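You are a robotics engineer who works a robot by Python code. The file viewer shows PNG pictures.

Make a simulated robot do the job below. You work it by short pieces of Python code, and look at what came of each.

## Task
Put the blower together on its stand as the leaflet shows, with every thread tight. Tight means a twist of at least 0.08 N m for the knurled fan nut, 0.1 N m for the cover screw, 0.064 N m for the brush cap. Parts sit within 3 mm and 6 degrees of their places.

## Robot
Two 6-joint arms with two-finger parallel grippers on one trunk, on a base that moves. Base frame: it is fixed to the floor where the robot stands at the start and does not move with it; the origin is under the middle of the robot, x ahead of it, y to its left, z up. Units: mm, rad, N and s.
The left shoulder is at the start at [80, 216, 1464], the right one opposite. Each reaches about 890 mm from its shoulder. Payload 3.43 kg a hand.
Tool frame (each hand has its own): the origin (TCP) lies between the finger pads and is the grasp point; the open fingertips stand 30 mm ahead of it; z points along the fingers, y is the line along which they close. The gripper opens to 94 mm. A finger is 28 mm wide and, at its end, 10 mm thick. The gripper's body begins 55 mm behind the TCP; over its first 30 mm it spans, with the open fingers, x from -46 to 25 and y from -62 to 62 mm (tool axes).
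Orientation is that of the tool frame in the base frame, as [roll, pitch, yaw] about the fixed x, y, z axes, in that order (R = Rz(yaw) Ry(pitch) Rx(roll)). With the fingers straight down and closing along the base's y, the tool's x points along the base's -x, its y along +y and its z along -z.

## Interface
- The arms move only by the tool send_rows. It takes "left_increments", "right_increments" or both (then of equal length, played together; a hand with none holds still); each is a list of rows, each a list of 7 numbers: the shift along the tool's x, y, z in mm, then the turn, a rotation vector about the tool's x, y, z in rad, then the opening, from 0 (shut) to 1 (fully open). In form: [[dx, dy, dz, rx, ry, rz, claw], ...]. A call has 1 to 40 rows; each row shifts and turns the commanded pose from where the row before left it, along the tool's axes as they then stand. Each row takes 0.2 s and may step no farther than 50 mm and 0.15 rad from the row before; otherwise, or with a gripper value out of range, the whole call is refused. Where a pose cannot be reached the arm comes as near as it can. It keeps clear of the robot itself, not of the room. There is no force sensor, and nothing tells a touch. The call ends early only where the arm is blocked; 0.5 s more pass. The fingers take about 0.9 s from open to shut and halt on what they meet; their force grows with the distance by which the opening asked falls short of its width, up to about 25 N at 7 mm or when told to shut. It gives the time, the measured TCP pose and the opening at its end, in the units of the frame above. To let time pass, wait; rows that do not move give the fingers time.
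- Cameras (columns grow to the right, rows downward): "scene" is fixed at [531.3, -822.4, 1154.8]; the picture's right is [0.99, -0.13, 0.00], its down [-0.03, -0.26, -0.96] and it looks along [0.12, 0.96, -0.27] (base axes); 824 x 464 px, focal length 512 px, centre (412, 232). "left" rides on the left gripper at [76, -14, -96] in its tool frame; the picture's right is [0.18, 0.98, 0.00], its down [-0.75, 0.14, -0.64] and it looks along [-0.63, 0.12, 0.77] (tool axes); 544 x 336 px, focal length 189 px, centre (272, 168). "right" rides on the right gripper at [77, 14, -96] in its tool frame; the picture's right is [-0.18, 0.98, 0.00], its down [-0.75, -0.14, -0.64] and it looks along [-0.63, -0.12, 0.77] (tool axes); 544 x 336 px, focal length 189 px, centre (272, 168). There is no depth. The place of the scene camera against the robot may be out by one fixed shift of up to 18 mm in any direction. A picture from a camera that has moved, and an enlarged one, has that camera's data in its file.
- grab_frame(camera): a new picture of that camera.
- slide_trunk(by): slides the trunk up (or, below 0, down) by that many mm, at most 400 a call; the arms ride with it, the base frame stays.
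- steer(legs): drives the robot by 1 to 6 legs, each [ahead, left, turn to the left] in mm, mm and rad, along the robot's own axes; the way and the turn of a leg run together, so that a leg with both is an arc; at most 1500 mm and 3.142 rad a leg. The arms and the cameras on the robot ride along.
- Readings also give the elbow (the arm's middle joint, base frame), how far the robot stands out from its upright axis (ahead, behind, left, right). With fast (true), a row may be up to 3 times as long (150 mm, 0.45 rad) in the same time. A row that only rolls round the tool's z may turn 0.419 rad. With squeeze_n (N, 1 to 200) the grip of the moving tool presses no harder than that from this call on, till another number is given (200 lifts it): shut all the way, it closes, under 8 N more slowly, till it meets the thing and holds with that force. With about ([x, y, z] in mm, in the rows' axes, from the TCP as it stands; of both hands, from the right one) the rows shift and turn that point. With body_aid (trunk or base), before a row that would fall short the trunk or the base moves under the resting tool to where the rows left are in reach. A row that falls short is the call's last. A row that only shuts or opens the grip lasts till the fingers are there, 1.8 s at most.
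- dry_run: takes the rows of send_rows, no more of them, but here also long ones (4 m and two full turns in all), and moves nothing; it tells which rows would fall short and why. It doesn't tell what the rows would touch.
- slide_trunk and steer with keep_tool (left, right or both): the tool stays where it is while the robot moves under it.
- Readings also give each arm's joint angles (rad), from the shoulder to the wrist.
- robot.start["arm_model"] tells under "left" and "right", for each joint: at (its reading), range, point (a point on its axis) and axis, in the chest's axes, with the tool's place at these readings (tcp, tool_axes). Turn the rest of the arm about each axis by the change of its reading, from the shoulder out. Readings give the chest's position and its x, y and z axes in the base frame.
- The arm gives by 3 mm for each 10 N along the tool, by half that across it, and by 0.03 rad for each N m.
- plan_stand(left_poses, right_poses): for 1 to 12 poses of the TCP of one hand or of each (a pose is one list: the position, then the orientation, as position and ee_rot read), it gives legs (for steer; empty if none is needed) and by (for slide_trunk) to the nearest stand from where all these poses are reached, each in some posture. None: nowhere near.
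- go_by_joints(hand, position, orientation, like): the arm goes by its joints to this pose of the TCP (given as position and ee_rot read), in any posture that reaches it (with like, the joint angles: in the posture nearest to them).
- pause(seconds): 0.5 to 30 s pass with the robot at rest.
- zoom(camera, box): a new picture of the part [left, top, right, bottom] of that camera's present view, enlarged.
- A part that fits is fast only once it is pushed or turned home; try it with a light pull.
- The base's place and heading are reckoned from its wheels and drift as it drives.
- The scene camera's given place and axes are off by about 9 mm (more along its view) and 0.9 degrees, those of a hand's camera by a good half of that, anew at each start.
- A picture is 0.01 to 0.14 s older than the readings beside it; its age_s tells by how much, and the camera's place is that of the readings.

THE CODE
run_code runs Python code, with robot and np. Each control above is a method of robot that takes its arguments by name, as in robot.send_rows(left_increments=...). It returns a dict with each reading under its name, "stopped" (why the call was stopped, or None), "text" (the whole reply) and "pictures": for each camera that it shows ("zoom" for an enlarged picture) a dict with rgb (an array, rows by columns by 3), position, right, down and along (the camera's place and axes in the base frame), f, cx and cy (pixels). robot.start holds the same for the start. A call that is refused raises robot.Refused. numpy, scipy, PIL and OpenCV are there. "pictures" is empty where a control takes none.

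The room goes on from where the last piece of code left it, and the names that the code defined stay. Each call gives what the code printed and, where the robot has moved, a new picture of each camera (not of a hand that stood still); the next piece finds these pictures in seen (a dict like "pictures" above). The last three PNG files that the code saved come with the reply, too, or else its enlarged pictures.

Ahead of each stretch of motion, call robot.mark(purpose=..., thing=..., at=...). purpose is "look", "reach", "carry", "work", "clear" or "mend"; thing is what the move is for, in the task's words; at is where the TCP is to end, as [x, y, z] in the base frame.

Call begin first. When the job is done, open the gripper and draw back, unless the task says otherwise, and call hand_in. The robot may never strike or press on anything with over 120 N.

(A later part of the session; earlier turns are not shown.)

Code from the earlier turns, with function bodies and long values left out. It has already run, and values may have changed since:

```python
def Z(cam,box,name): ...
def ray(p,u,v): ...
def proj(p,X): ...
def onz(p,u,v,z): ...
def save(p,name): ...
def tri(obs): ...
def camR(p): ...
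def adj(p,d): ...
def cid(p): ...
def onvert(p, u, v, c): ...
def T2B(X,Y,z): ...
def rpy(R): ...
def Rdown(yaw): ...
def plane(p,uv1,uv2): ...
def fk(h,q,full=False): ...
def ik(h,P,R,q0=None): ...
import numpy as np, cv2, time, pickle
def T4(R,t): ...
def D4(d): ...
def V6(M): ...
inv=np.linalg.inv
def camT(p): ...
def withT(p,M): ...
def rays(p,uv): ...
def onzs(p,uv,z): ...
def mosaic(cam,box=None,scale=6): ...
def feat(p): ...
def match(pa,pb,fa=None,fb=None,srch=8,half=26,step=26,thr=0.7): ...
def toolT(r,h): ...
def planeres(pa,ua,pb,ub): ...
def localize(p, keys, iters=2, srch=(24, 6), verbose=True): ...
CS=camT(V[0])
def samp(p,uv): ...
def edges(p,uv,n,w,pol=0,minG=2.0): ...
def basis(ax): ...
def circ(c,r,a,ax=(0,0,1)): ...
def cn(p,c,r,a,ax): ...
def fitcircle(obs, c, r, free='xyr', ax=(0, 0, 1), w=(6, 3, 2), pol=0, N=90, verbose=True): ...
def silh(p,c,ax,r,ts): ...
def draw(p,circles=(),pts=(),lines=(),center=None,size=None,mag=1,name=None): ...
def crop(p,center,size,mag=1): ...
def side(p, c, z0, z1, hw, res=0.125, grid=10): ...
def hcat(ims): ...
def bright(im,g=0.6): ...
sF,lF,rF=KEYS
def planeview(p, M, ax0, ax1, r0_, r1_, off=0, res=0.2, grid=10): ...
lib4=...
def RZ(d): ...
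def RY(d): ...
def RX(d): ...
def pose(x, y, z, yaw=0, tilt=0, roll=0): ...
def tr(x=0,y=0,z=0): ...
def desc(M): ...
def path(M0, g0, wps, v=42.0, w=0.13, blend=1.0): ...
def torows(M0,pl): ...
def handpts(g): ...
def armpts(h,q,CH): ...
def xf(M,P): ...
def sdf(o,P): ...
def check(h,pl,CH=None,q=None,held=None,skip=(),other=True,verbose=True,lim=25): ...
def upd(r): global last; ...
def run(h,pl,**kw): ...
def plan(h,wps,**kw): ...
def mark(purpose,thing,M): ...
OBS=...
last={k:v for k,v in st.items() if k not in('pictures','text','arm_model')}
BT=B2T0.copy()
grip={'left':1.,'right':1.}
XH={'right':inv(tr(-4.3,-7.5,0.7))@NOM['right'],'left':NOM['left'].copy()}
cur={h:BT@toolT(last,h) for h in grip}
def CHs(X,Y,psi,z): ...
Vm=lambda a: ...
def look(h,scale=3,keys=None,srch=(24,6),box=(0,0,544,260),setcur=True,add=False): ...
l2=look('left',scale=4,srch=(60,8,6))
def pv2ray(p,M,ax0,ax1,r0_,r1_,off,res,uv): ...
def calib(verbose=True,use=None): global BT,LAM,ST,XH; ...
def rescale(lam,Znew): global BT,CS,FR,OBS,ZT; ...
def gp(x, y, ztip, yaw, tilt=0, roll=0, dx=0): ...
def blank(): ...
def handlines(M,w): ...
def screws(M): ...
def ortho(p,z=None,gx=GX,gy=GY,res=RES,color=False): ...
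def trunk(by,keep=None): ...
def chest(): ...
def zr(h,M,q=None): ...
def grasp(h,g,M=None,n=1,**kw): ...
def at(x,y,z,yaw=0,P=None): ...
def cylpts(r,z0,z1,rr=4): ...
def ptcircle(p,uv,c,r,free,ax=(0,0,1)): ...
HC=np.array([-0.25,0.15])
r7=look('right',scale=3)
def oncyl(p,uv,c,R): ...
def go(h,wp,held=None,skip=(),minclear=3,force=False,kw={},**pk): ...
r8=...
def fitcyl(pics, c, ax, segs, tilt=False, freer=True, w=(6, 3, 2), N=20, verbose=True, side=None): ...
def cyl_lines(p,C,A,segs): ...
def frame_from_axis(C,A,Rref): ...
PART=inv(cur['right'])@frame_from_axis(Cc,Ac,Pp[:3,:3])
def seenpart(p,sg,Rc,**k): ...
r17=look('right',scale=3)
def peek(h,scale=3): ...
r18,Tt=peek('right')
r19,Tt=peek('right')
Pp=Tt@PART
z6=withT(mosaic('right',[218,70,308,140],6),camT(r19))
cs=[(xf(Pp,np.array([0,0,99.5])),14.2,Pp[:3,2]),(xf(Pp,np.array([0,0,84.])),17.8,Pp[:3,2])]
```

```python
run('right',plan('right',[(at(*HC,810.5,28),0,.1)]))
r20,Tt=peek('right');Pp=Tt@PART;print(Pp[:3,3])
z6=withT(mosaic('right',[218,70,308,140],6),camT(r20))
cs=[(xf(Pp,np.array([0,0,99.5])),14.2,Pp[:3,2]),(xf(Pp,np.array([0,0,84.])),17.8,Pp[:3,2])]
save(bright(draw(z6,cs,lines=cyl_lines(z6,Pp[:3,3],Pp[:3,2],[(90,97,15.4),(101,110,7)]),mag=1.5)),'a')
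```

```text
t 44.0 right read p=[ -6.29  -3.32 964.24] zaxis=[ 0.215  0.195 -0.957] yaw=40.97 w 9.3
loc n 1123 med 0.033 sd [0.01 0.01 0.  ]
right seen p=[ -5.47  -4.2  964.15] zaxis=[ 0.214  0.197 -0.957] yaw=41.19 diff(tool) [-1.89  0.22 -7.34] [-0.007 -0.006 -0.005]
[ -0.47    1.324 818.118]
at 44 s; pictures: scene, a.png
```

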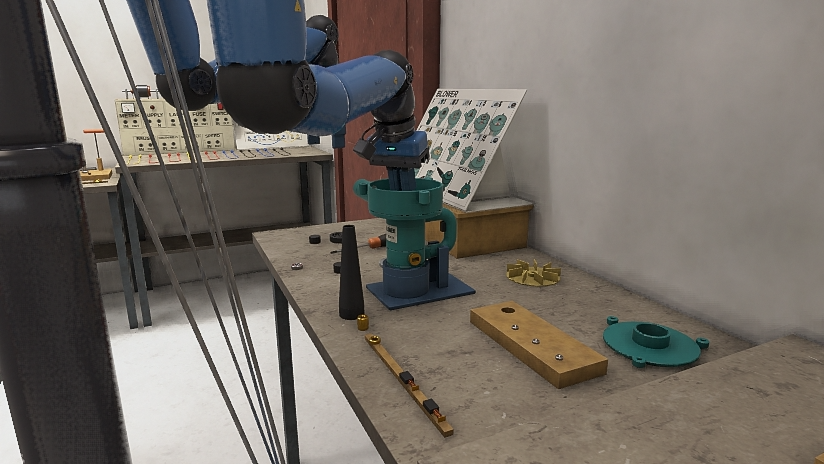

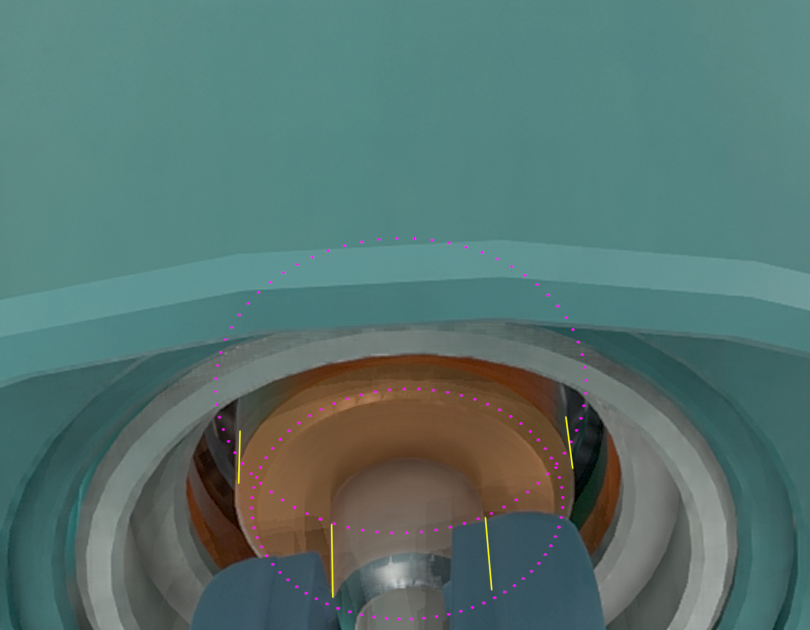

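```python
mark('clear','armature',at(*HC,880,28))
run('right',[(at(*HC,814,28),0),(at(*HC,817.5,28),0),(at(*HC,817.5,28),0.33)])
run('right',plan('right',[(at(*HC,880,28),0.36,.7)]))
r21=look('right',scale=3)
z6=withT(mosaic('right',[218,50,308,140],6),camT(r21))
sv=withT(mosaic('scene',[365,165,445,200],6),CS)
Cs,As,_=fitcyl([z6],[*HC,818.1],(0,0,1),[(102,110,6.98),(115,125,4.94),(90,97,15.45)],freer=False)
pt=fitcircle([(lF,(0,360)),(rF,(0,360)),(l2,(0,360))],[42,162,766.3],33.5,'xyzr',w=(5,3,2))
save(hcat([bright(draw(z6,[((*HC,818.1+151),2),((*HC,818.1+99.5),14.2)],mag=1.3)),draw(l2,[(pt[:3],pt[3])],center=pt[:3],size=220,mag=3)]),'a')
```

```text
t 45.2 right read p=[ -5.29  -2.49 965.54] zaxis=[ 0.209  0.185 -0.96 ] yaw=41.08 w 30.6
t 47.0 right read p=[  -5.92   -3.67 1026.74] zaxis=[ 0.209  0.185 -0.96 ] yaw=41.08 w 34.4
loc n 1590 med 0.038 sd [0.01 0.01 0.  ]
right seen p=[  -4.79   -3.89 1027.06] zaxis=[ 0.209  0.187 -0.96 ] yaw=41.21 diff(tool) [-0.7  -0.   -0.82] [-0.004  0.005 -0.006]
cyl [ -1.23   0.04 818.1 ] [0. 0. 1.] [ 6.98  4.94 15.45] n 110 med 0.38
circle [ 44.86 161.94 766.85  33.52] n 259 med 0.17
at 47 s; pictures: scene, right, a.png
```

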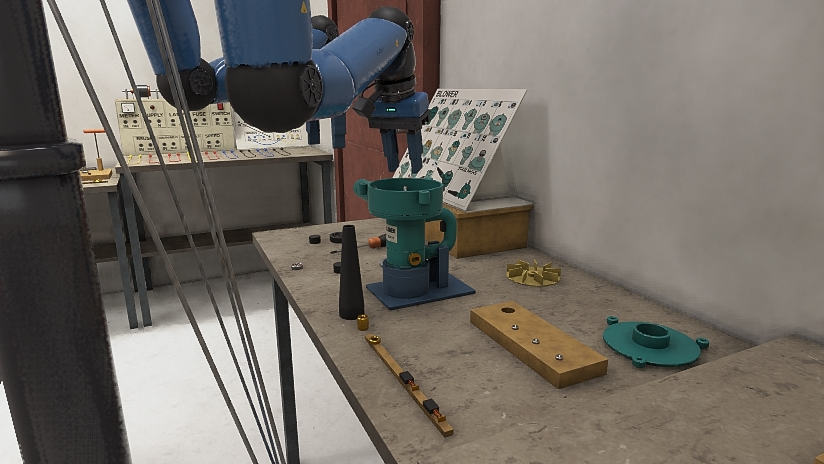

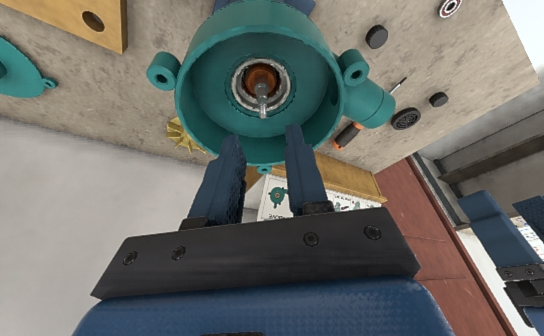

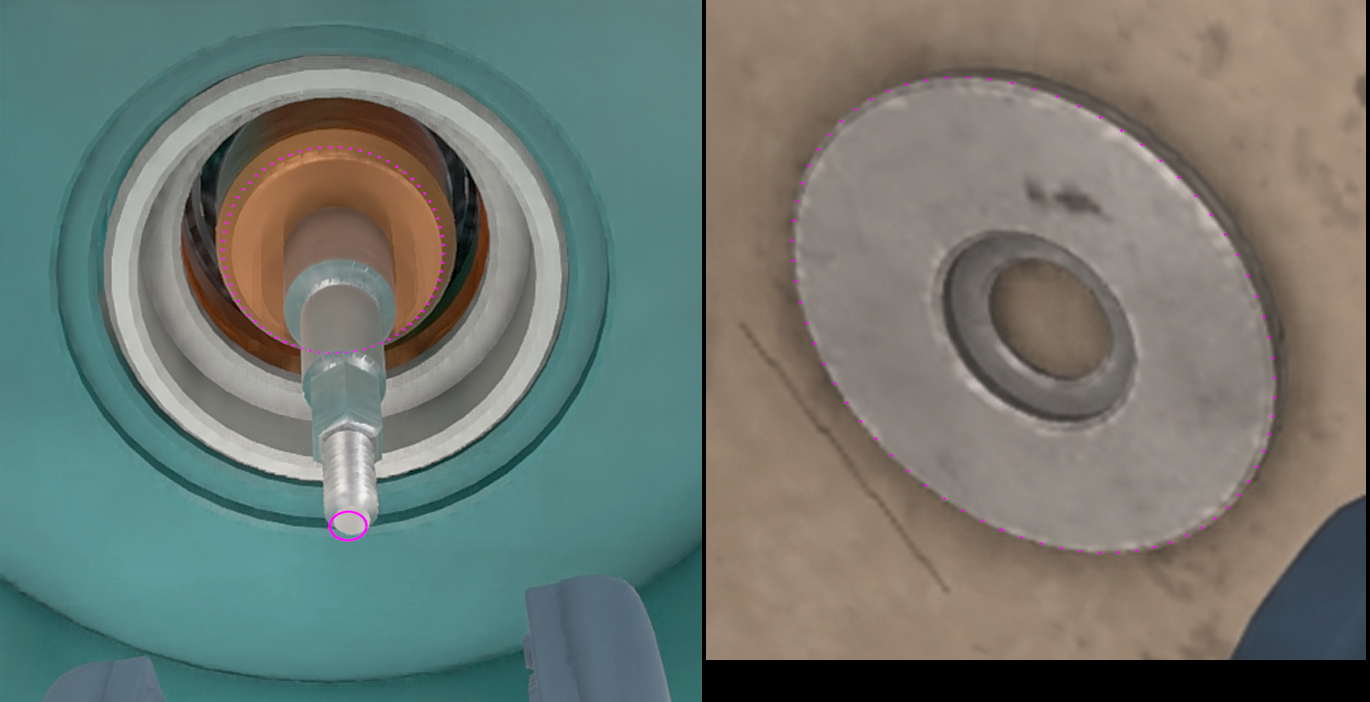

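```python
def run2(pl,**kw):
    n=max(len(v) for v in pl.values());rows={}
    for h,v in pl.items():
        rows[h]=torows(cur[h],v+[v[-1]]*(n-len(v)))
    for i in range(0,n,40):
        r=robot.send_rows(**{h+'_increments':v[i:i+40] for h,v in rows.items()},**kw);upd(r)
        if r['stopped']:
            for h in pl: cur[h]=BT@toolT(last,h)
            return r
    for h,v in pl.items():
        cur[h]=v[-1][0].copy();grip[h]=v[-1][1]
        print('t',last['time_s'],h,'read',desc(BT@toolT(last,h)),'w',last[h+'_grip_width'])
    return r
def check2(pl,held={},skip=(),CH=None):
    CH=chest() if CH is None else CH
    n=max(len(v) for v in pl.values());P={};mn=99;okk=True
    for h,v in pl.items():
        v=v+[v[-1]]*(n-len(v));ok,b,qs=check(h,v,held=held.get(h),skip=skip,other=False,CH=CH);okk&=ok
        mn=min([mn]+[a[0] for a in b.values()])
        P[h]=[np.vstack([xf(M,handpts(g)),armpts(h,q,CH)]+([xf(M,held[h])] if h in held else [])) for (M,g),q in zip(v,qs)]
    d=[(np.linalg.norm(a[:,None,:3]-b[None,:,:3],axis=2)-a[:,None,3]-b[None,:,3]).min() for a,b in zip(P['left'],P['right'])]
    print('arms apart',np.min(d).round(0),np.argmin(d))
    return okk,min(mn,np.min(d))
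def go2(wl,wr,held={},skip=(),minclear=3,delay={},kw={}):
    pl={'left':plan('left',wl),'right':plan('right',wr)}
    for h,k in delay.items(): pl[h]=[(cur[h],grip[h])]*k+pl[h]
    ok,mn=check2(pl,held,skip)
    if ok and mn>=minclear: return run2(pl,**kw)
    print('NOT RUN')
calib(verbose=False);print(LAM,V6(XH['left']),V6(XH['right']))
l3=look('left',scale=3)
sp=fitcircle([(sF,(0,360)),(rF,(0,360)),(r8,(0,360))],[-131.2,-169.6,773.6],5.6,'xyzr',w=(4,2),N=50)
OBS['shaft']=('c',*HC,5,930,969)
Gp=gp(44.86,161.94,763.2,0)
Gsp=gp(sp[0],sp[1],769,30)
mark('reach','bearing plate',Gp)
r=go2([(pose(25,205,900,5),.9),(tr(0,0,45)@Gp,.88),(tr(0,0,14)@Gp,.88,.7),(Gp,.88,.3)],
      [(pose(-70,-140,1022,35,8),.36),(tr(0,0,150)@Gsp,.34),(tr(0,0,45)@Gsp,.34)],minclear=2)
if r:
    l4=look('left',scale=3);print(V6(inv(Gp)@cur['left']))
    fitcircle([(l4,(0,360))],pt[:3],pt[3],'xy',w=(4,2))
    save(draw(l4,[(pt[:3],pt[3])],lines=handlines(cur['left'],last['left_grip_width']),center=pt[:3],size=(700,400)),'a')
```

```text
1.0012775330175618 [  73.623  -18.716 -103.662   -0.564   -0.48     1.316] [ 78.857  19.98  -94.494  -0.513  -0.607   1.683]
loc n 1890 med 0.035 sd [0.01 0.01 0.  ]
left seen p=[ -58.32  299.88 1043.69] zaxis=[-0.  0. -1.] yaw=15.50 diff(tool) [-0.86 -0.82  3.12] [-0.001  0.001  0.   ]
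circle [-130.9  -170.12  773.37    5.56] n 119 med 0.34
left rows 11 unreach [] q_end [-0.23  0.51  0.    0.46  0.   -0.97 -0.04] maxdq 0.22 
  near {('hand', 'outlet'): (18.3, 7), ('hand', 'table'): (2.2, 10)}
right rows 11 unreach [] q_end [-0.3  -0.41  0.    1.74  0.   -1.33  0.04] maxdq 0.14 
  near {('hand', 'rim'): (20.9, 2), ('hand', 'lug2'): (23.1, 2)}
arms apart 193.0 0
t 49.8 left read p=[ 45.46 161.06 793.93] zaxis=[-0.002  0.002 -1.   ] yaw=-0.15 w 82.9
t 49.8 right read p=[-132.02 -170.25  842.83] zaxis=[ 0.     0.004 -1.   ] yaw=29.87 w 32.5
loc n 432 med 0.035 sd [0.01 0.01 0.01]
left seen p=[ 44.8  161.85 792.89] zaxis=[-0.001  0.001 -1.   ] yaw=-0.05 diff(tool) [ 0.06 -0.09  0.31] [-0.001  0.001  0.001]
[ 0.064 -0.086  0.305 -0.001  0.001  0.001]
circle [ 44.9  161.92 766.85  33.52] n 90 med 0.42
at 50 s; pictures: scene, right, left, a.png
```

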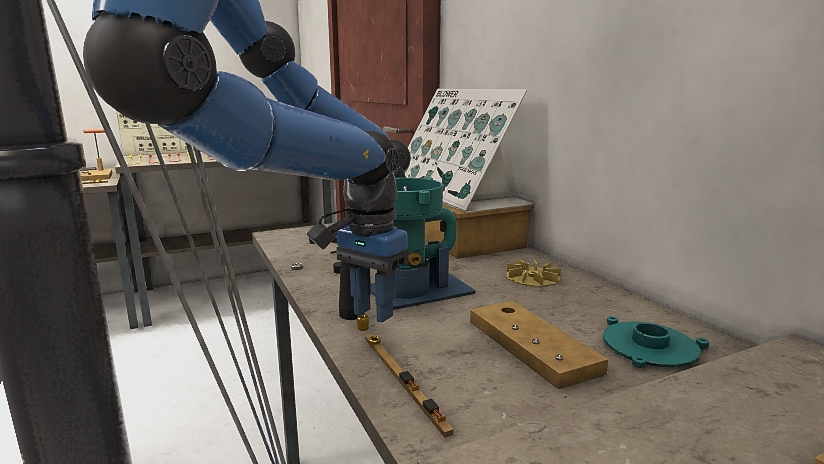

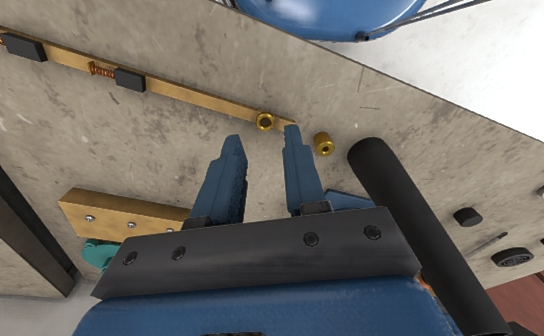

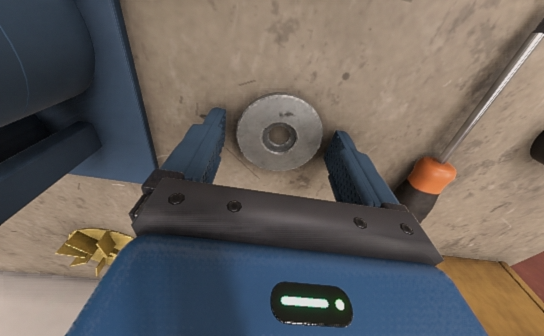

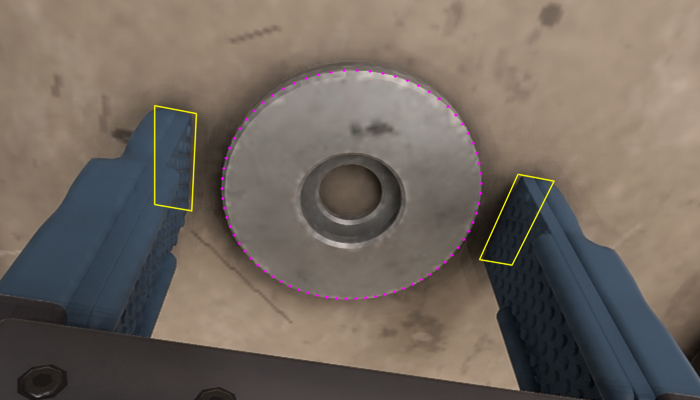

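```python
grasp('left',0.0)
l5=look('left',scale=3)
c=fitcircle([(l5,(0,360))],pt[:3],pt[3],'xy',w=(4,2))
PART=inv(cur['left'])@tr(c[0],c[1],760);print(PART[:3,3])
held=xf(PART,cylpts(33.6,0,7,3.5))
mark('carry','bearing plate',at(*HC,928.3,-20))
if 64<last['left_grip_width']<69:
    r=go('left',[(at(45,163,800,0),0,.6),(at(42,168,900,0),0),(at(30,135,994,-5),0),(at(*HC,990,-20),0),(at(*HC,951,-20),0,.5)],held=held,skip=('table',))
    if r:
        l6=look('left',scale=3);Pp=cur['left']@PART;print(Pp)
        save(bright(draw(l6,[(xf(Pp,np.array([0,0,6.85])),33.5,Pp[:3,2]),((*HC,931),34.2),((*HC,969),2)],center=(0,0,950),size=(500,400),mag=2)),'a')
```

```text
t 51.2 left read p=[ 44.82 162.   793.63] zaxis=[-0.002  0.001 -1.   ] yaw=-0.15 w 66.2
loc n 453 med 0.038 sd [0.01 0.01 0.01]
left seen p=[ 45.56 161.9  793.39] zaxis=[-0.001  0.001 -1.   ] yaw=-0.08 diff(tool) [-0.76  0.05 -0.5 ] [0.    0.    0.001]
circle [ 45.04 161.74 766.85  33.52] n 84 med 0.4
[ 0.474 -0.192 33.392]
left rows 14 unreach [] q_end [-0.61  0.21  0.    1.57 -0.   -1.78 -0.01] maxdq 0.22 
  near {('hand', 'outlet'): (18.8, 2), ('hand', 'rim'): (22.7, 8), ('held', 'rim'): (18.1, 9), ('held', 'outlet'): (23.9, 9), ('held', 'shaft'): (21.6, 13), ('hand', 'shaft'): (-5.2, 12), ('hand', 'floor'): (22.4, 13), ('held', 'floor'): (20.0, 13), ('held', 'handle'): (23.0, 13)}
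NOT RUN
at 51 s; pictures: scene, left, 649_zoom.png, 650_zoom.png, 651_zoom.png
```

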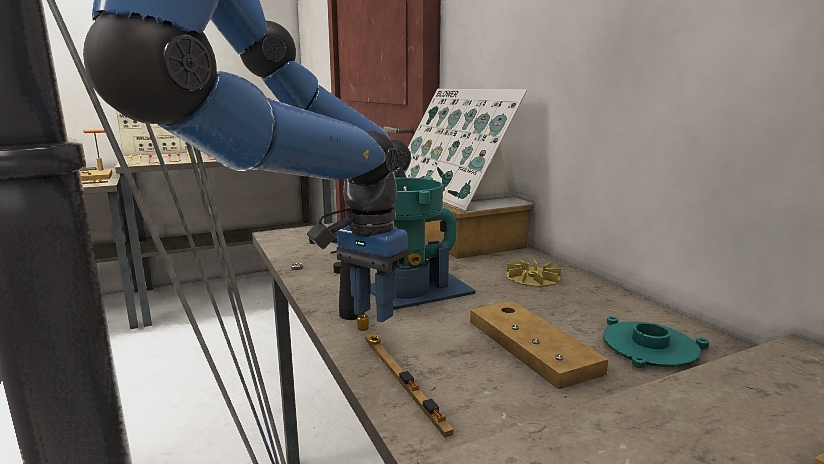

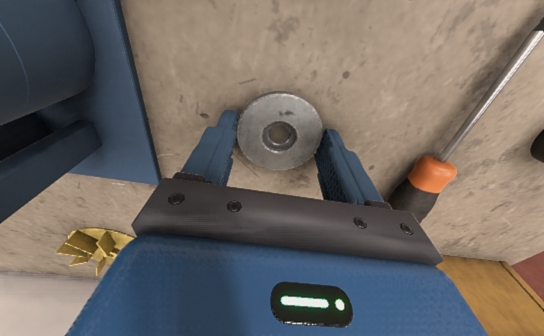

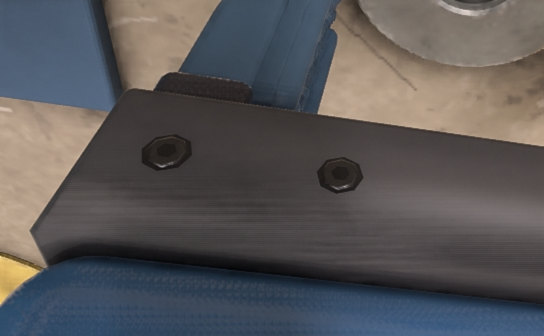

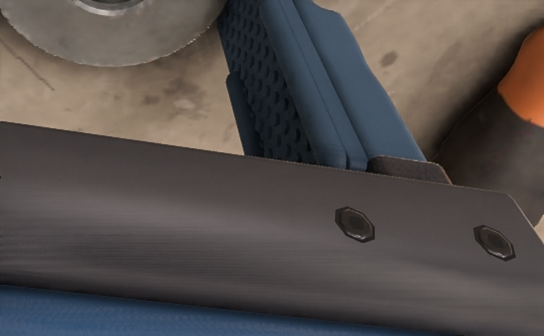

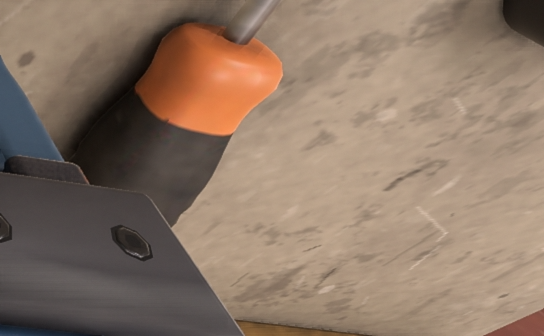

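```python
lib4=lib4.replace("sets={'hand':xf(M,handpts(g))","sets={'hand':xf(M,handpts(g if g>0.02 or grip[h]>0.02 else last[h+'_grip_width']/94))")
_c=chest;exec(lib4);chest=_c
_look=look
def look(*a,**k):
    p=_look(*a,**k);blank();return p
r=go('left',[(at(45,163,800,0),0,.6),(at(42,168,900,0),0),(at(30,135,994,-5),0),(at(*HC,990,-20),0),(at(*HC,951,-20),0,.5)],held=held,skip=('table',))
if r:
    l6=look('left',scale=3);Pp=cur['left']@PART;print(Pp)
    save(bright(draw(l6,[(xf(Pp,np.array([0,0,6.85])),33.5,Pp[:3,2]),((*HC,931),34.2),((*HC,969),2)],center=(0,0,950),size=(500,400),mag=2)),'a')
```

```text
left rows 14 unreach [] q_end [-0.61  0.21  0.    1.57 -0.   -1.78 -0.01] maxdq 0.22 
  near {('hand', 'outlet'): (18.8, 2), ('hand', 'rim'): (19.3, 12), ('held', 'rim'): (18.1, 9), ('hand', 'shaft'): (24.4, 9), ('held', 'outlet'): (23.9, 9), ('held', 'shaft'): (21.6, 13), ('hand', 'lug2'): (22.5, 13), ('hand', 'floor'): (22.4, 13), ('held', 'floor'): (20.0, 13), ('held', 'handle'): (23.0, 13)}
t 54.4 left read p=[ -1.87  -0.73 984.9 ] zaxis=[ 0.003 -0.001 -1.   ] yaw=-20.21 w 66.0
loc n 744 med 0.035 sd [0.01 0.02 0.01]
left seen p=[ -0.95  -0.29 984.2 ] zaxis=[ 0.003 -0.001 -1.   ] yaw=-20.15 diff(tool) [ 1.02 -0.82  0.19] [ 0.001 -0.004  0.001]
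[[  0.939   0.343  -0.004  -1.365]
 [ -0.343   0.939   0.002  -0.332]
 [  0.004  -0.001   1.    950.808]
 [  0.      0.      0.      1.   ]]
at 54 s; pictures: scene, left, a.png
```

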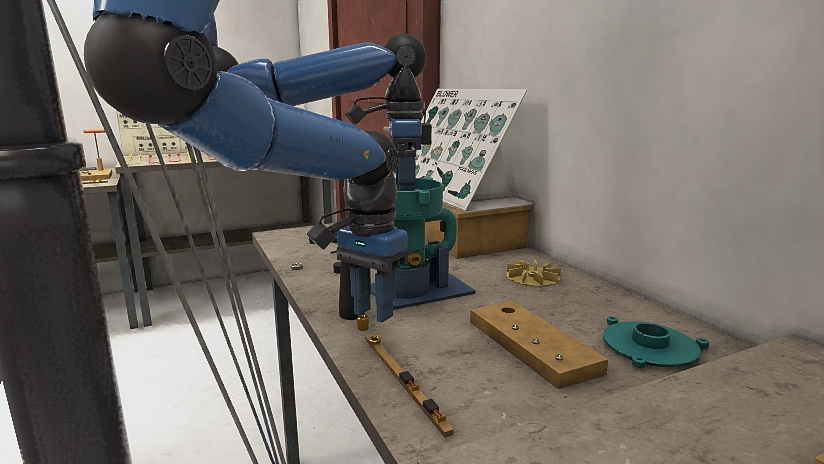

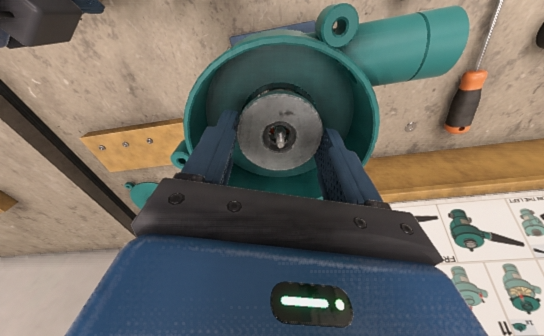

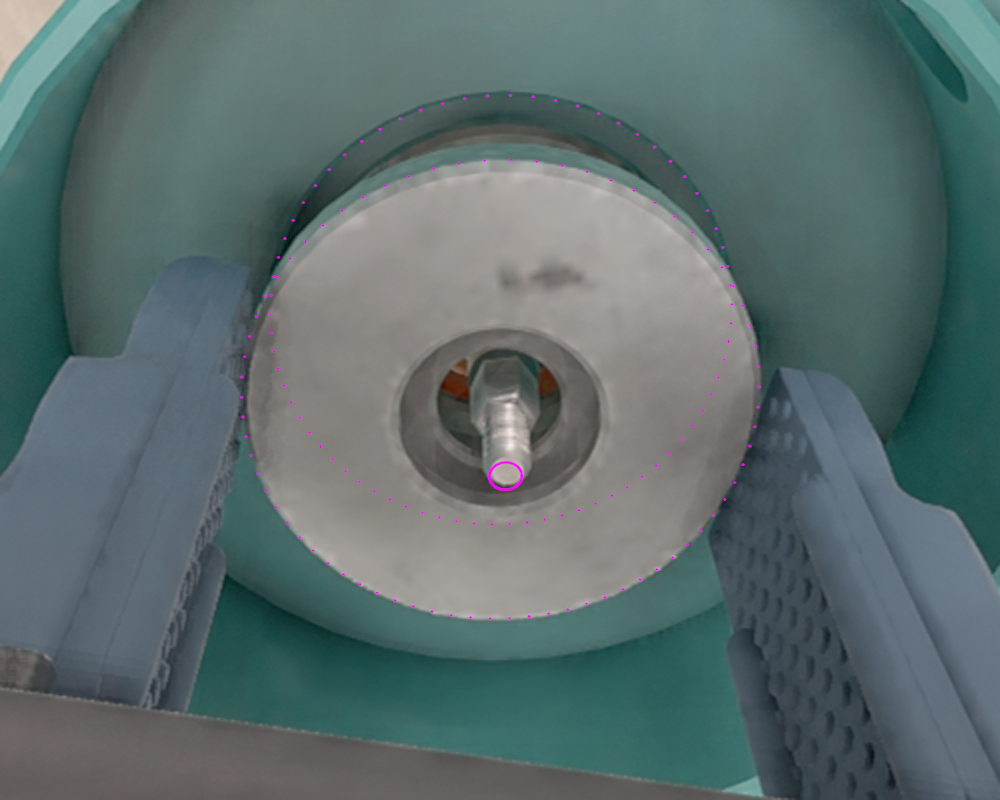

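```python
c=fitcircle([(l6,(-100,100))],xf(Pp,np.array([0,0,6.85])),33.5,'xyr',w=(3,2))
PART=inv(cur['left'])@T4(Pp[:3,:3],[c[0],c[1],Pp[2,3]]);print(PART[:3,3])
run('left',plan('left',[(at(*HC,940,-20),0,.25),(at(*HC,932.5,-20),0,.15)]))
l7=look('left',scale=3);Pp=cur['left']@PART;print(Pp[:3,3])
save(bright(draw(l7,[(xf(Pp,np.array([0,0,6.85])),33.5,Pp[:3,2]),((*HC,931),34.2),((*HC,969),2)],center=(0,0,940),size=(400,330),mag=2)),'a')
```

```text
circle [ -0.49  -0.5  957.66  33.03] n 88 med 0.22
[-0.403 -0.046 33.394]
t 55.5 left read p=[  0.39   0.11 965.39] zaxis=[-0.008  0.003 -1.   ] yaw=-20.10 w 66.0
loc n 659 med 0.037 sd [0.01 0.02 0.01]
left seen p=[  0.12   0.64 965.78] zaxis=[-0.007  0.004 -1.   ] yaw=-20.14 diff(tool) [-0.54  0.57  0.11] [-0.     0.007  0.001]
[  0.242   0.581 932.389]
at 55 s; pictures: scene, left, a.png
```

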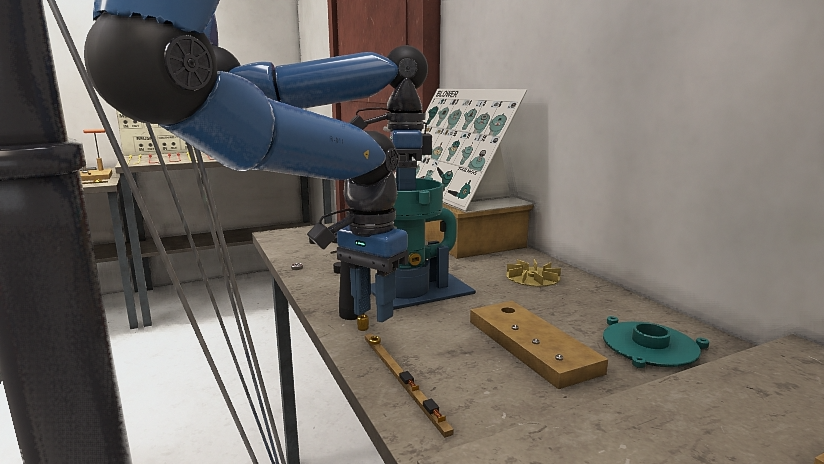

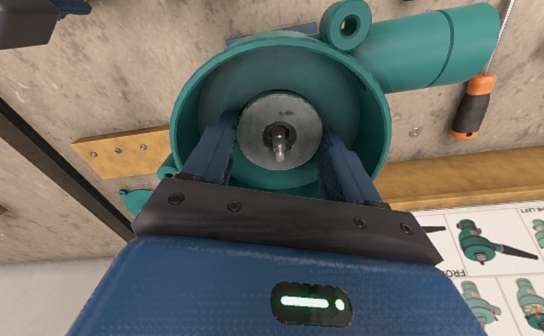

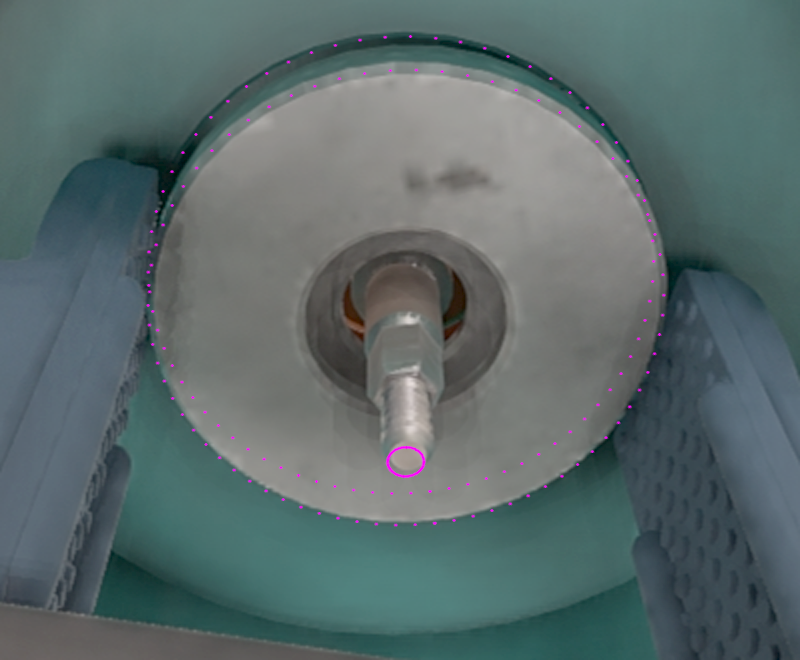

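```python
PART[:3,3]=[0.1,-0.05,33.39]
mark('work','bearing plate',at(*HC,928.3,-20))
run('left',plan('left',[(at(*HC,931.8,-20),0,.1),(at(*HC,924.5,-20),0,.1)]))
l8,Tt=peek('left');Pp=Tt@PART;print(Pp)
save(bright(draw(l8,[(xf(Pp,np.array([0,0,6.85])),33.5,Pp[:3,2]),((*HC,931),34.2),((*HC,969),2)],center=(0,0,940),size=(400,330),mag=2)),'a')
```

```text
t 56.5 left read p=[ -0.5   -0.03 961.7 ] zaxis=[ 0.001 -0.    -1.   ] yaw=-20.10 w 66.0
loc n 642 med 0.034 sd [0.01 0.02 0.01]
left seen p=[  0.04  -0.13 961.78] zaxis=[ 0.003 -0.    -1.   ] yaw=-20.16 diff(tool) [-0.22 -0.19 -3.89] [ 0.    -0.004  0.002]
[[  0.939   0.343  -0.003   0.013]
 [ -0.343   0.939   0.001  -0.155]
 [  0.004  -0.      1.    928.393]
 [  0.      0.      0.      1.   ]]
at 57 s; pictures: scene, left, a.png
```

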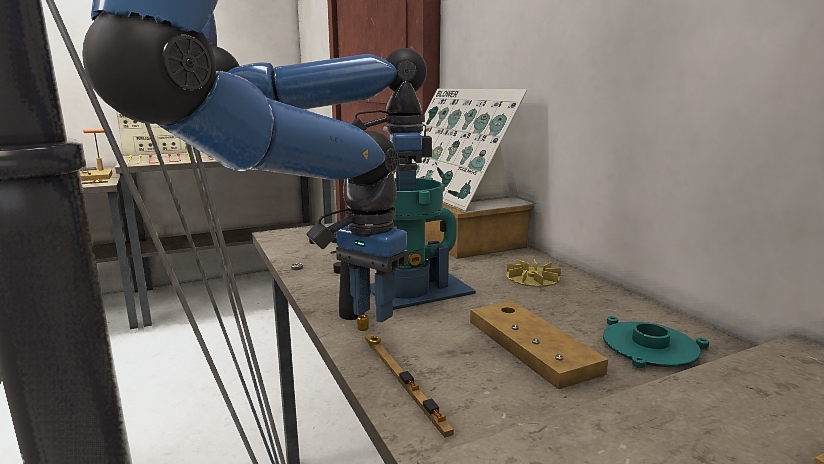

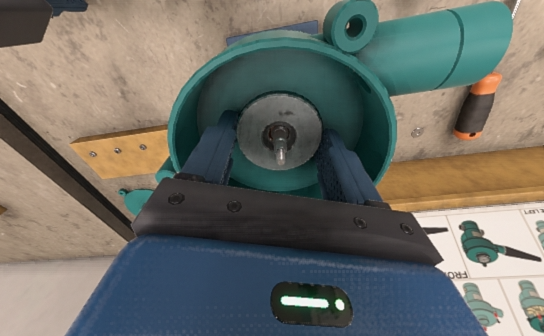

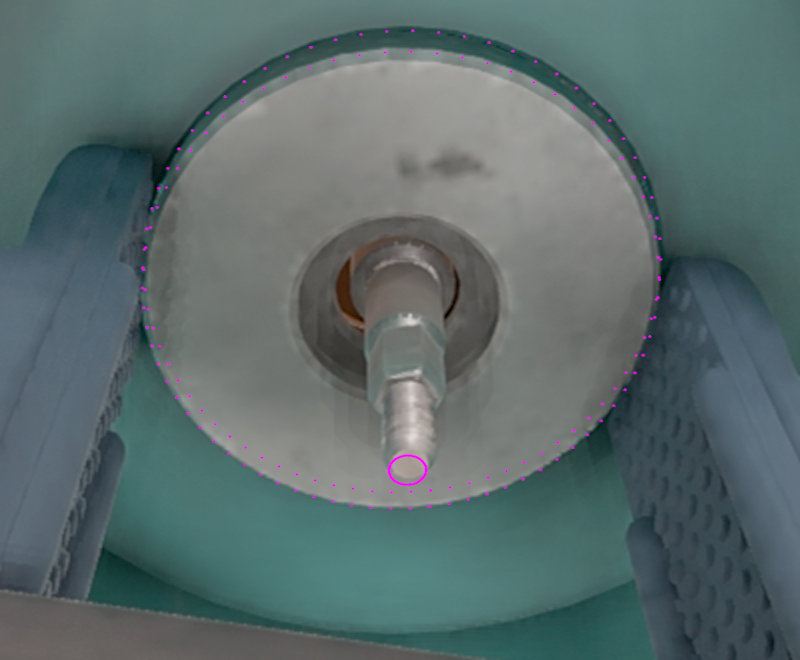

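```python
br=fitcircle([(sF,(0,360)),(lF,(0,360)),(r7,(0,360))],[-155.8,231.7,767.6],12.9,'xyzr',w=(4,2),N=60)
br2=fitcircle([(lF,(0,360))],[*br[:2],br[2]],5,'xyr',w=(4,2),N=60)
mark('clear','bearing plate',at(*HC,990,-20))
run('left',[(at(*HC,928,-20),0),(at(*HC,928.4,-20),0.81)])
Gb=gp(br[0],br[1],763.3,0)
mark('reach','bearing',Gb)
r=go('left',[(at(*HC,990,-20),.81,.8),(pose(-85,140,1020,-8),.55),(tr(0,0,90)@Gb,.44),(tr(0,0,16)@Gb,.44,.8),(Gb,.44,.3)],skip=('floor','tube','handle'),minclear=2)
if r:
    l9=look('left',scale=3);print(V6(inv(Gb)@cur['left']))
    fitcircle([(l9,(0,360)),(lF,(0,360)),(sF,(0,360))],br[:3],br[3],'xyzr',w=(4,2))
    save(hcat([draw(l9,[(br[:3],br[3])],center=br[:3],size=(300,240),mag=2),side(sF,br[:2],750,780,20,res=0.07)]),'a')
```

```text
circle [-155.56  232.3   767.29   12.66] n 158 med 0.24
circle [-155.61  232.31  767.29    5.51] n 60 med 0.19
t 57.6 left read p=[ -0.12  -0.15 962.1 ] zaxis=[ 0.001 -0.    -1.   ] yaw=-19.70 w 76.2
left rows 16 unreach [] q_end [ 0.07 -0.16  0.    1.38  0.   -1.22 -0.34] maxdq 0.13 
  near {('hand', 'rim'): (10.5, 0), ('hand', 'lug2'): (14.6, 0), ('hand', 'outlet'): (15.7, 6), ('hand', 'lug1'): (17.8, 4), ('hand', 'table'): (2.3, 15)}
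t 61.3 left read p=[-156.57  230.55  793.56] zaxis=[ 0.003  0.    -1.   ] yaw=0.02 w 41.0
loc n 600 med 0.027 sd [0.01 0.01 0.  ]
left seen p=[-156.83  231.48  793.65] zaxis=[ 0.004  0.001 -1.   ] yaw=0.12 diff(tool) [ 1.26 -0.81 -0.35] [-0.001 -0.004 -0.002]
[ 1.263 -0.813 -0.355 -0.001 -0.004 -0.002]
circle [-155.56  232.29  767.39   12.89] n 253 med 0.52
at 61 s; pictures: scene, left, a.png
```

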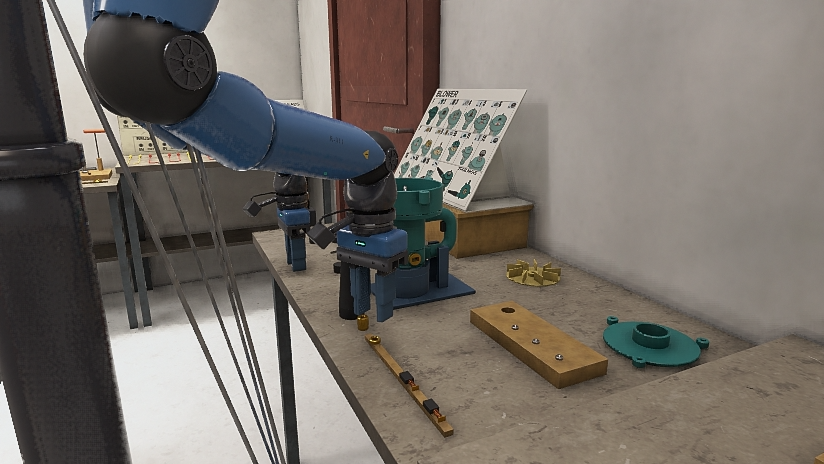

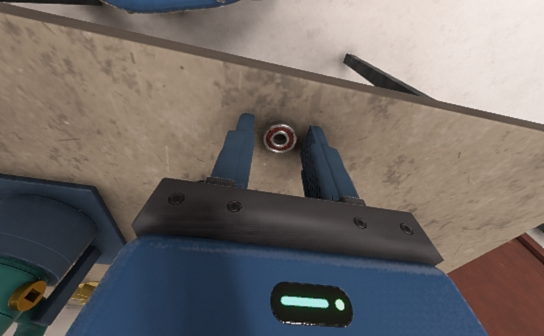

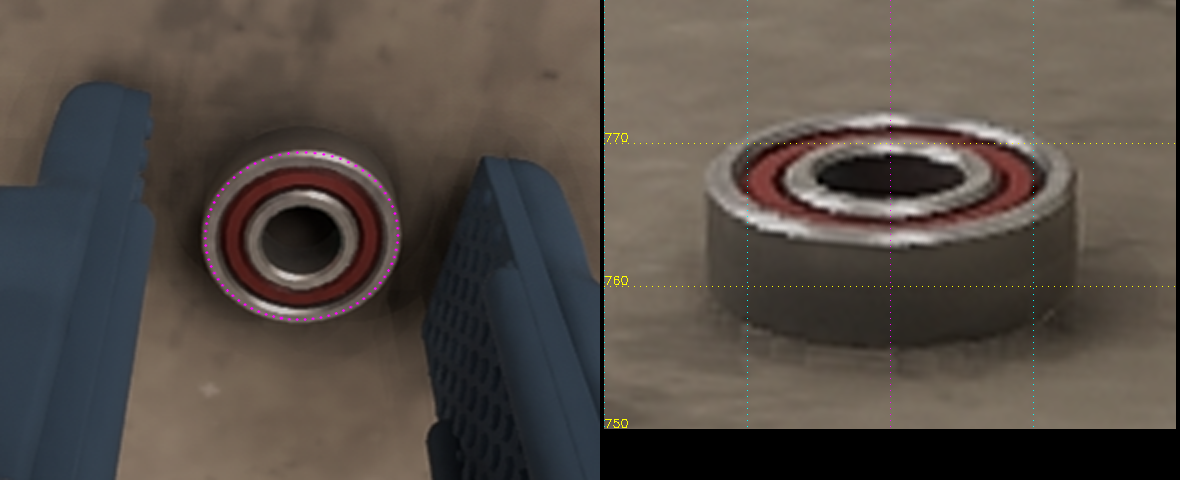

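```python
q=crop(l4,(44.9,161.92,765),130,6)
save(draw(q,[((44.9,161.92,767),13.9),((44.9,161.92,766.4),13.3),((44.9,161.92,763),13.3),((44.9,161.92,763),8.3)]),'a')
```

```text
at 61 s; pictures: a.png
```

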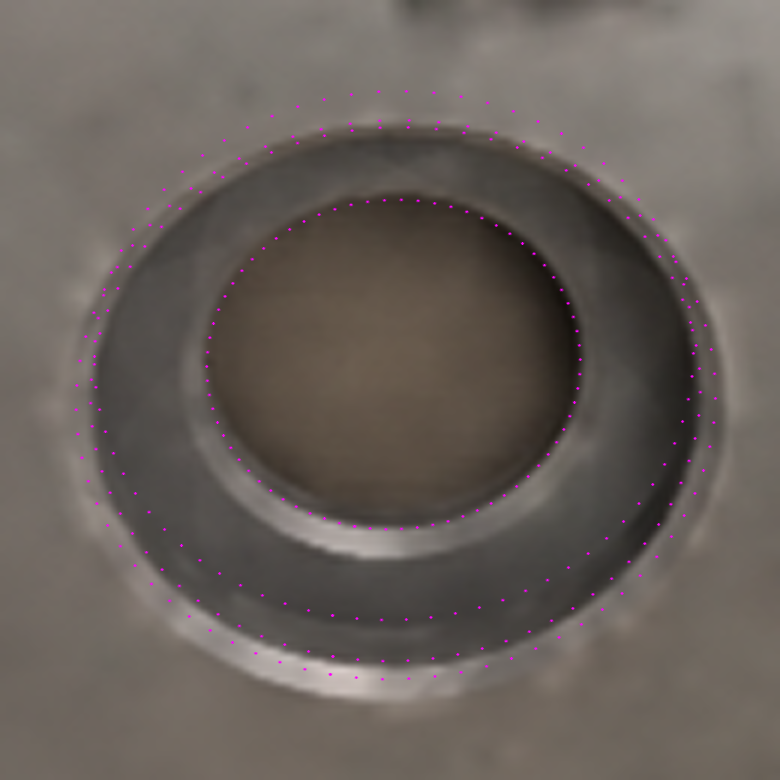

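```python
Gb=gp(-155.56,232.3,764.2,0)
grasp('left',0.0,Gb)
l10=look('left',scale=3)
z6=withT(mosaic('left',[235,110,325,165],6),camT(l10))
c=fitcircle([(z6,(0,360))],[*br[:2],767.3],5.5,'xyr',w=(8,4,2))
PART=inv(cur['left'])@tr(c[0],c[1],760);print(PART[:3,3])
held=xf(PART,cylpts(13,0,8,4))
mark('carry','bearing',at(*HC,931.7,-20))
if 23<last['left_grip_width']<28:
    r=go('left',[(at(-155,232,800,0),0,.6),(at(-125,195,940,-3),0),(at(-85,135,994,-8),0),(at(*HC,990,-20),0),(at(*HC,972,-20),0,.5)],held=held,skip=('table',))
    if r:
        l11=look('left',scale=3);Pp=cur['left']@PART;print(Pp)
        z7=withT(mosaic('left',[235,100,325,155],6),camT(l11))
        sv=withT(mosaic('scene',[365,150,445,200],6),CS)
        cs=[(xf(Pp,np.array([0,0,7.3])),5.5,Pp[:3,2]),(xf(Pp,np.array([0,0,7.4])),13,Pp[:3,2]),((*HC,969),2),((*HC,935.4),14)]
        save(hcat([bright(draw(z7,cs,mag=1.6)),draw(sv,cs,center=(0,0,975),size=200,mag=2.5)]),'a')
```

```text
t 62.2 left read p=[-154.35  232.25  794.26] zaxis=[-0.001 -0.007 -1.   ] yaw=0.08 w 24.3
loc n 623 med 0.026 sd [0.01 0.01 0.  ]
left seen p=[-155.38  232.24  794.  ] zaxis=[ 0.001 -0.007 -1.   ] yaw=0.11 diff(tool) [-0.18 -0.06  0.2 ] [ 0.007 -0.001 -0.002]
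circle [-155.53  231.98  767.3     5.26] n 90 med 0.11
[ 0.168 -0.031 34.003]
left rows 14 unreach [] q_end [-0.61  0.21  0.    1.63  0.01 -1.84 -0.  ] maxdq 0.14 
  near {('hand', 'outlet'): (23.0, 10), ('held', 'outlet'): (21.1, 9), ('hand', 'rim'): (21.1, 10), ('hand', 'lug1'): (24.4, 9), ('held', 'rim'): (20.6, 9), ('hand', 'shaft'): (11.4, 13), ('held', 'shaft'): (4.1, 13)}
t 65.5 left read p=[   0.65   -1.11 1003.79] zaxis=[-0.    -0.002 -1.   ] yaw=-19.64 w 24.1
loc n 871 med 0.035 sd [0.01 0.02 0.01]
left seen p=[   0.42   -0.95 1004.08] zaxis=[-0.    -0.002 -1.   ] yaw=-19.71 diff(tool) [-0.86 -1.06  1.93] [-0.005  0.    -0.003]
[[  0.941   0.339  -0.002   0.244]
 [ -0.339   0.941  -0.005  -0.981]
 [ -0.      0.005   1.    970.079]
 [  0.      0.      0.      1.   ]]
at 65 s; pictures: scene, left, a.png
```

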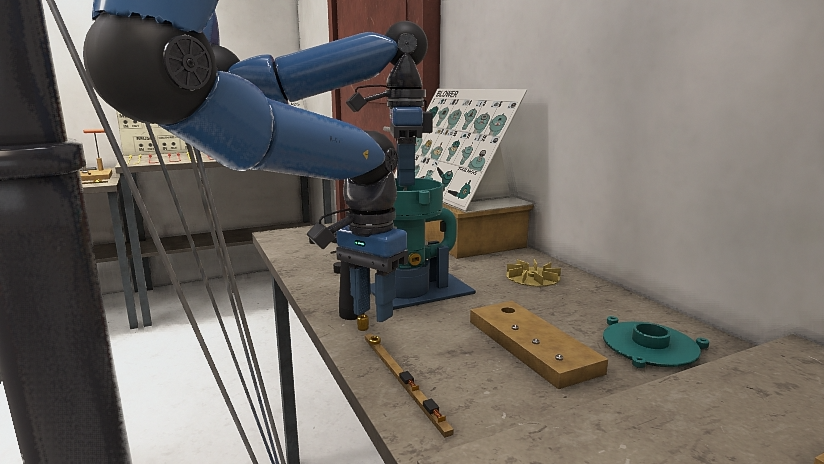

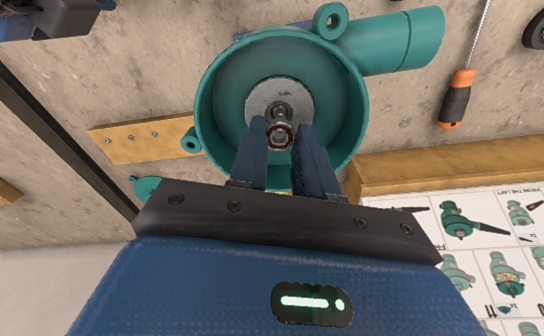

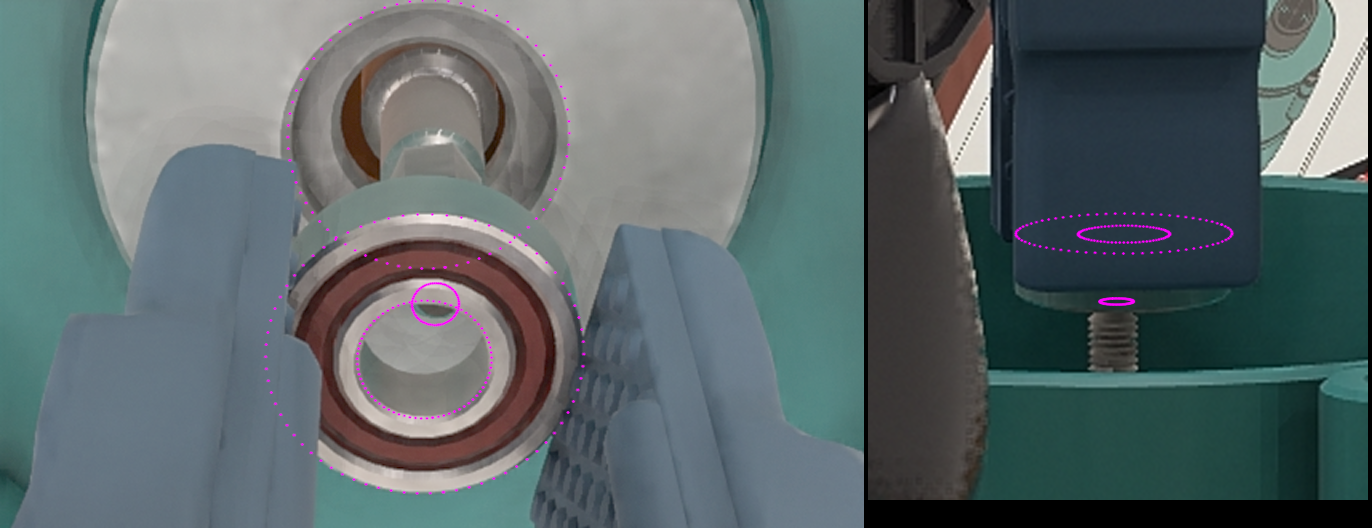

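```python
fitcircle([(z7,(80,250))],[*HC,935.4],14.1,'xyr',w=(8,4,2))
fitcircle([(z7,(90,250))],[*HC,929.6],7,'xy',w=(8,4,2))
Ax=np.array([-0.4,0.05])
run('left',plan('left',[(at(*Ax,967,-20),0,.1),(at(*Ax,947.5,-20),0,.2)]))
l12=look('left',scale=3);Pp=cur['left']@PART;print(Pp[:3,3],Pp[:3,2])
z7=withT(mosaic('left',[235,108,325,163],6),camT(l12))
cs=[(xf(Pp,np.array([0,0,7.3])),5.3,Pp[:3,2]),(xf(Pp,np.array([0,0,7.4])),13,Pp[:3,2]),((*HC,969),2),((*HC,935.4),14)]
save(bright(draw(z7,cs,mag=1.6)),'a')
```

```text
circle [  0.26  -0.33 935.4   14.33] n 90 med 0.09
circle [ -0.98   0.42 929.6    7.  ] n 67 med 0.54
t 67.1 left read p=[  0.14   0.3  981.69] zaxis=[-0.006 -0.009 -1.   ] yaw=-20.21 w 24.1
loc n 720 med 0.036 sd [0.01 0.02 0.01]
left seen p=[  0.39   0.38 981.29] zaxis=[-0.005 -0.009 -1.   ] yaw=-20.21 diff(tool) [-0.48  0.32  0.21] [0.004 0.002 0.006]
[  0.059   0.095 947.289] [0.003 0.003 1.   ]
at 67 s; pictures: scene, left, a.png
```

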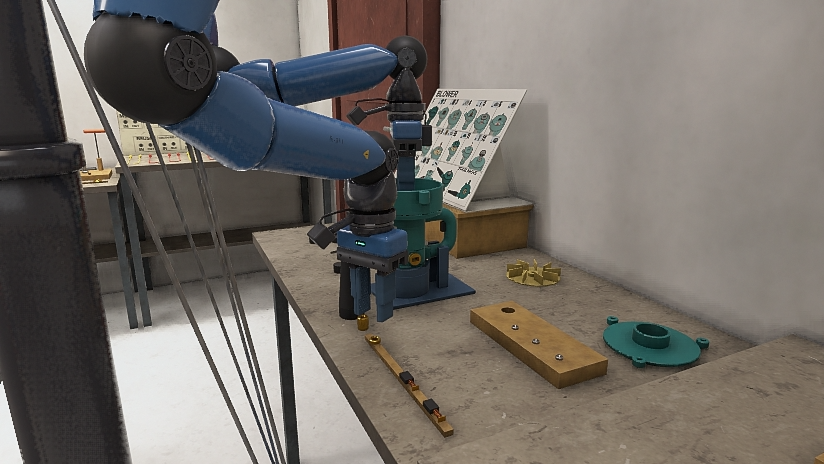

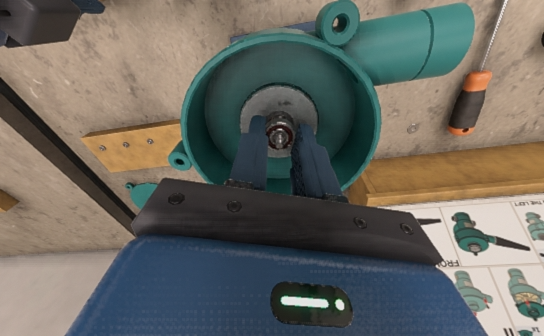

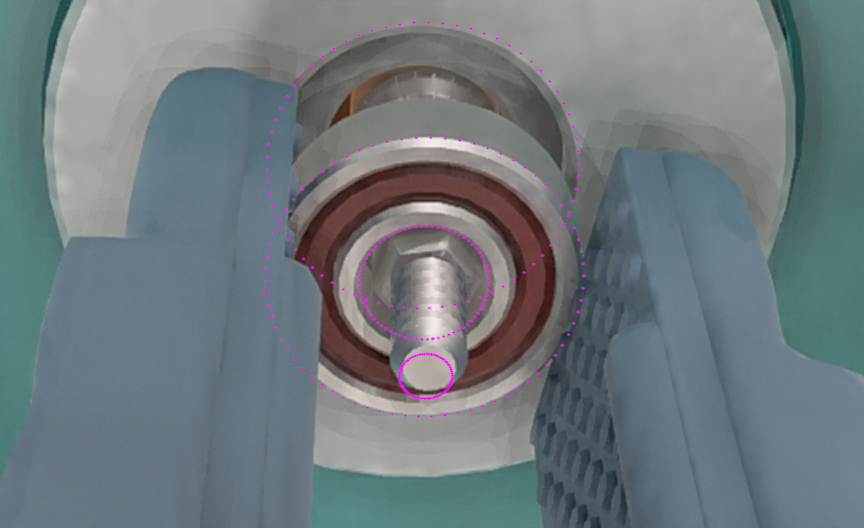

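```python
Ax=np.array([-0.3,0.0])
mark('work','bearing',at(*HC,931.7,-20))
run('left',plan('left',[(at(*Ax,936,-20),0,.15),(at(*Ax,927.5,-20),0,.1)]))
l13,Tt=peek('left');Pp=Tt@PART;print(Pp[:3,3],Pp[:3,2])
z7=withT(mosaic('left',[235,108,325,163],6),camT(l13))
cs=[(xf(Pp,np.array([0,0,7.3])),5.3,Pp[:3,2]),(xf(Pp,np.array([0,0,7.4])),13,Pp[:3,2]),((*HC,969),2),((*HC,935.4),14)]
save(bright(draw(z7,cs,mag=1.6)),'a')
```

```text
t 68.4 left read p=[ -1.51  -0.23 967.  ] zaxis=[ 0.001 -0.    -1.   ] yaw=-19.76 w 24.1
loc n 660 med 0.034 sd [0.01 0.02 0.01]
left seen p=[ -0.3   -0.25 966.06] zaxis=[ 0. -0. -1.] yaw=-19.68 diff(tool) [ 0.06 -0.52 -4.55] [-0.007  0.    -0.004]
[ -0.452  -0.226 932.056] [-0.002 -0.006  1.   ]
at 68 s; pictures: scene, left, a.png
```

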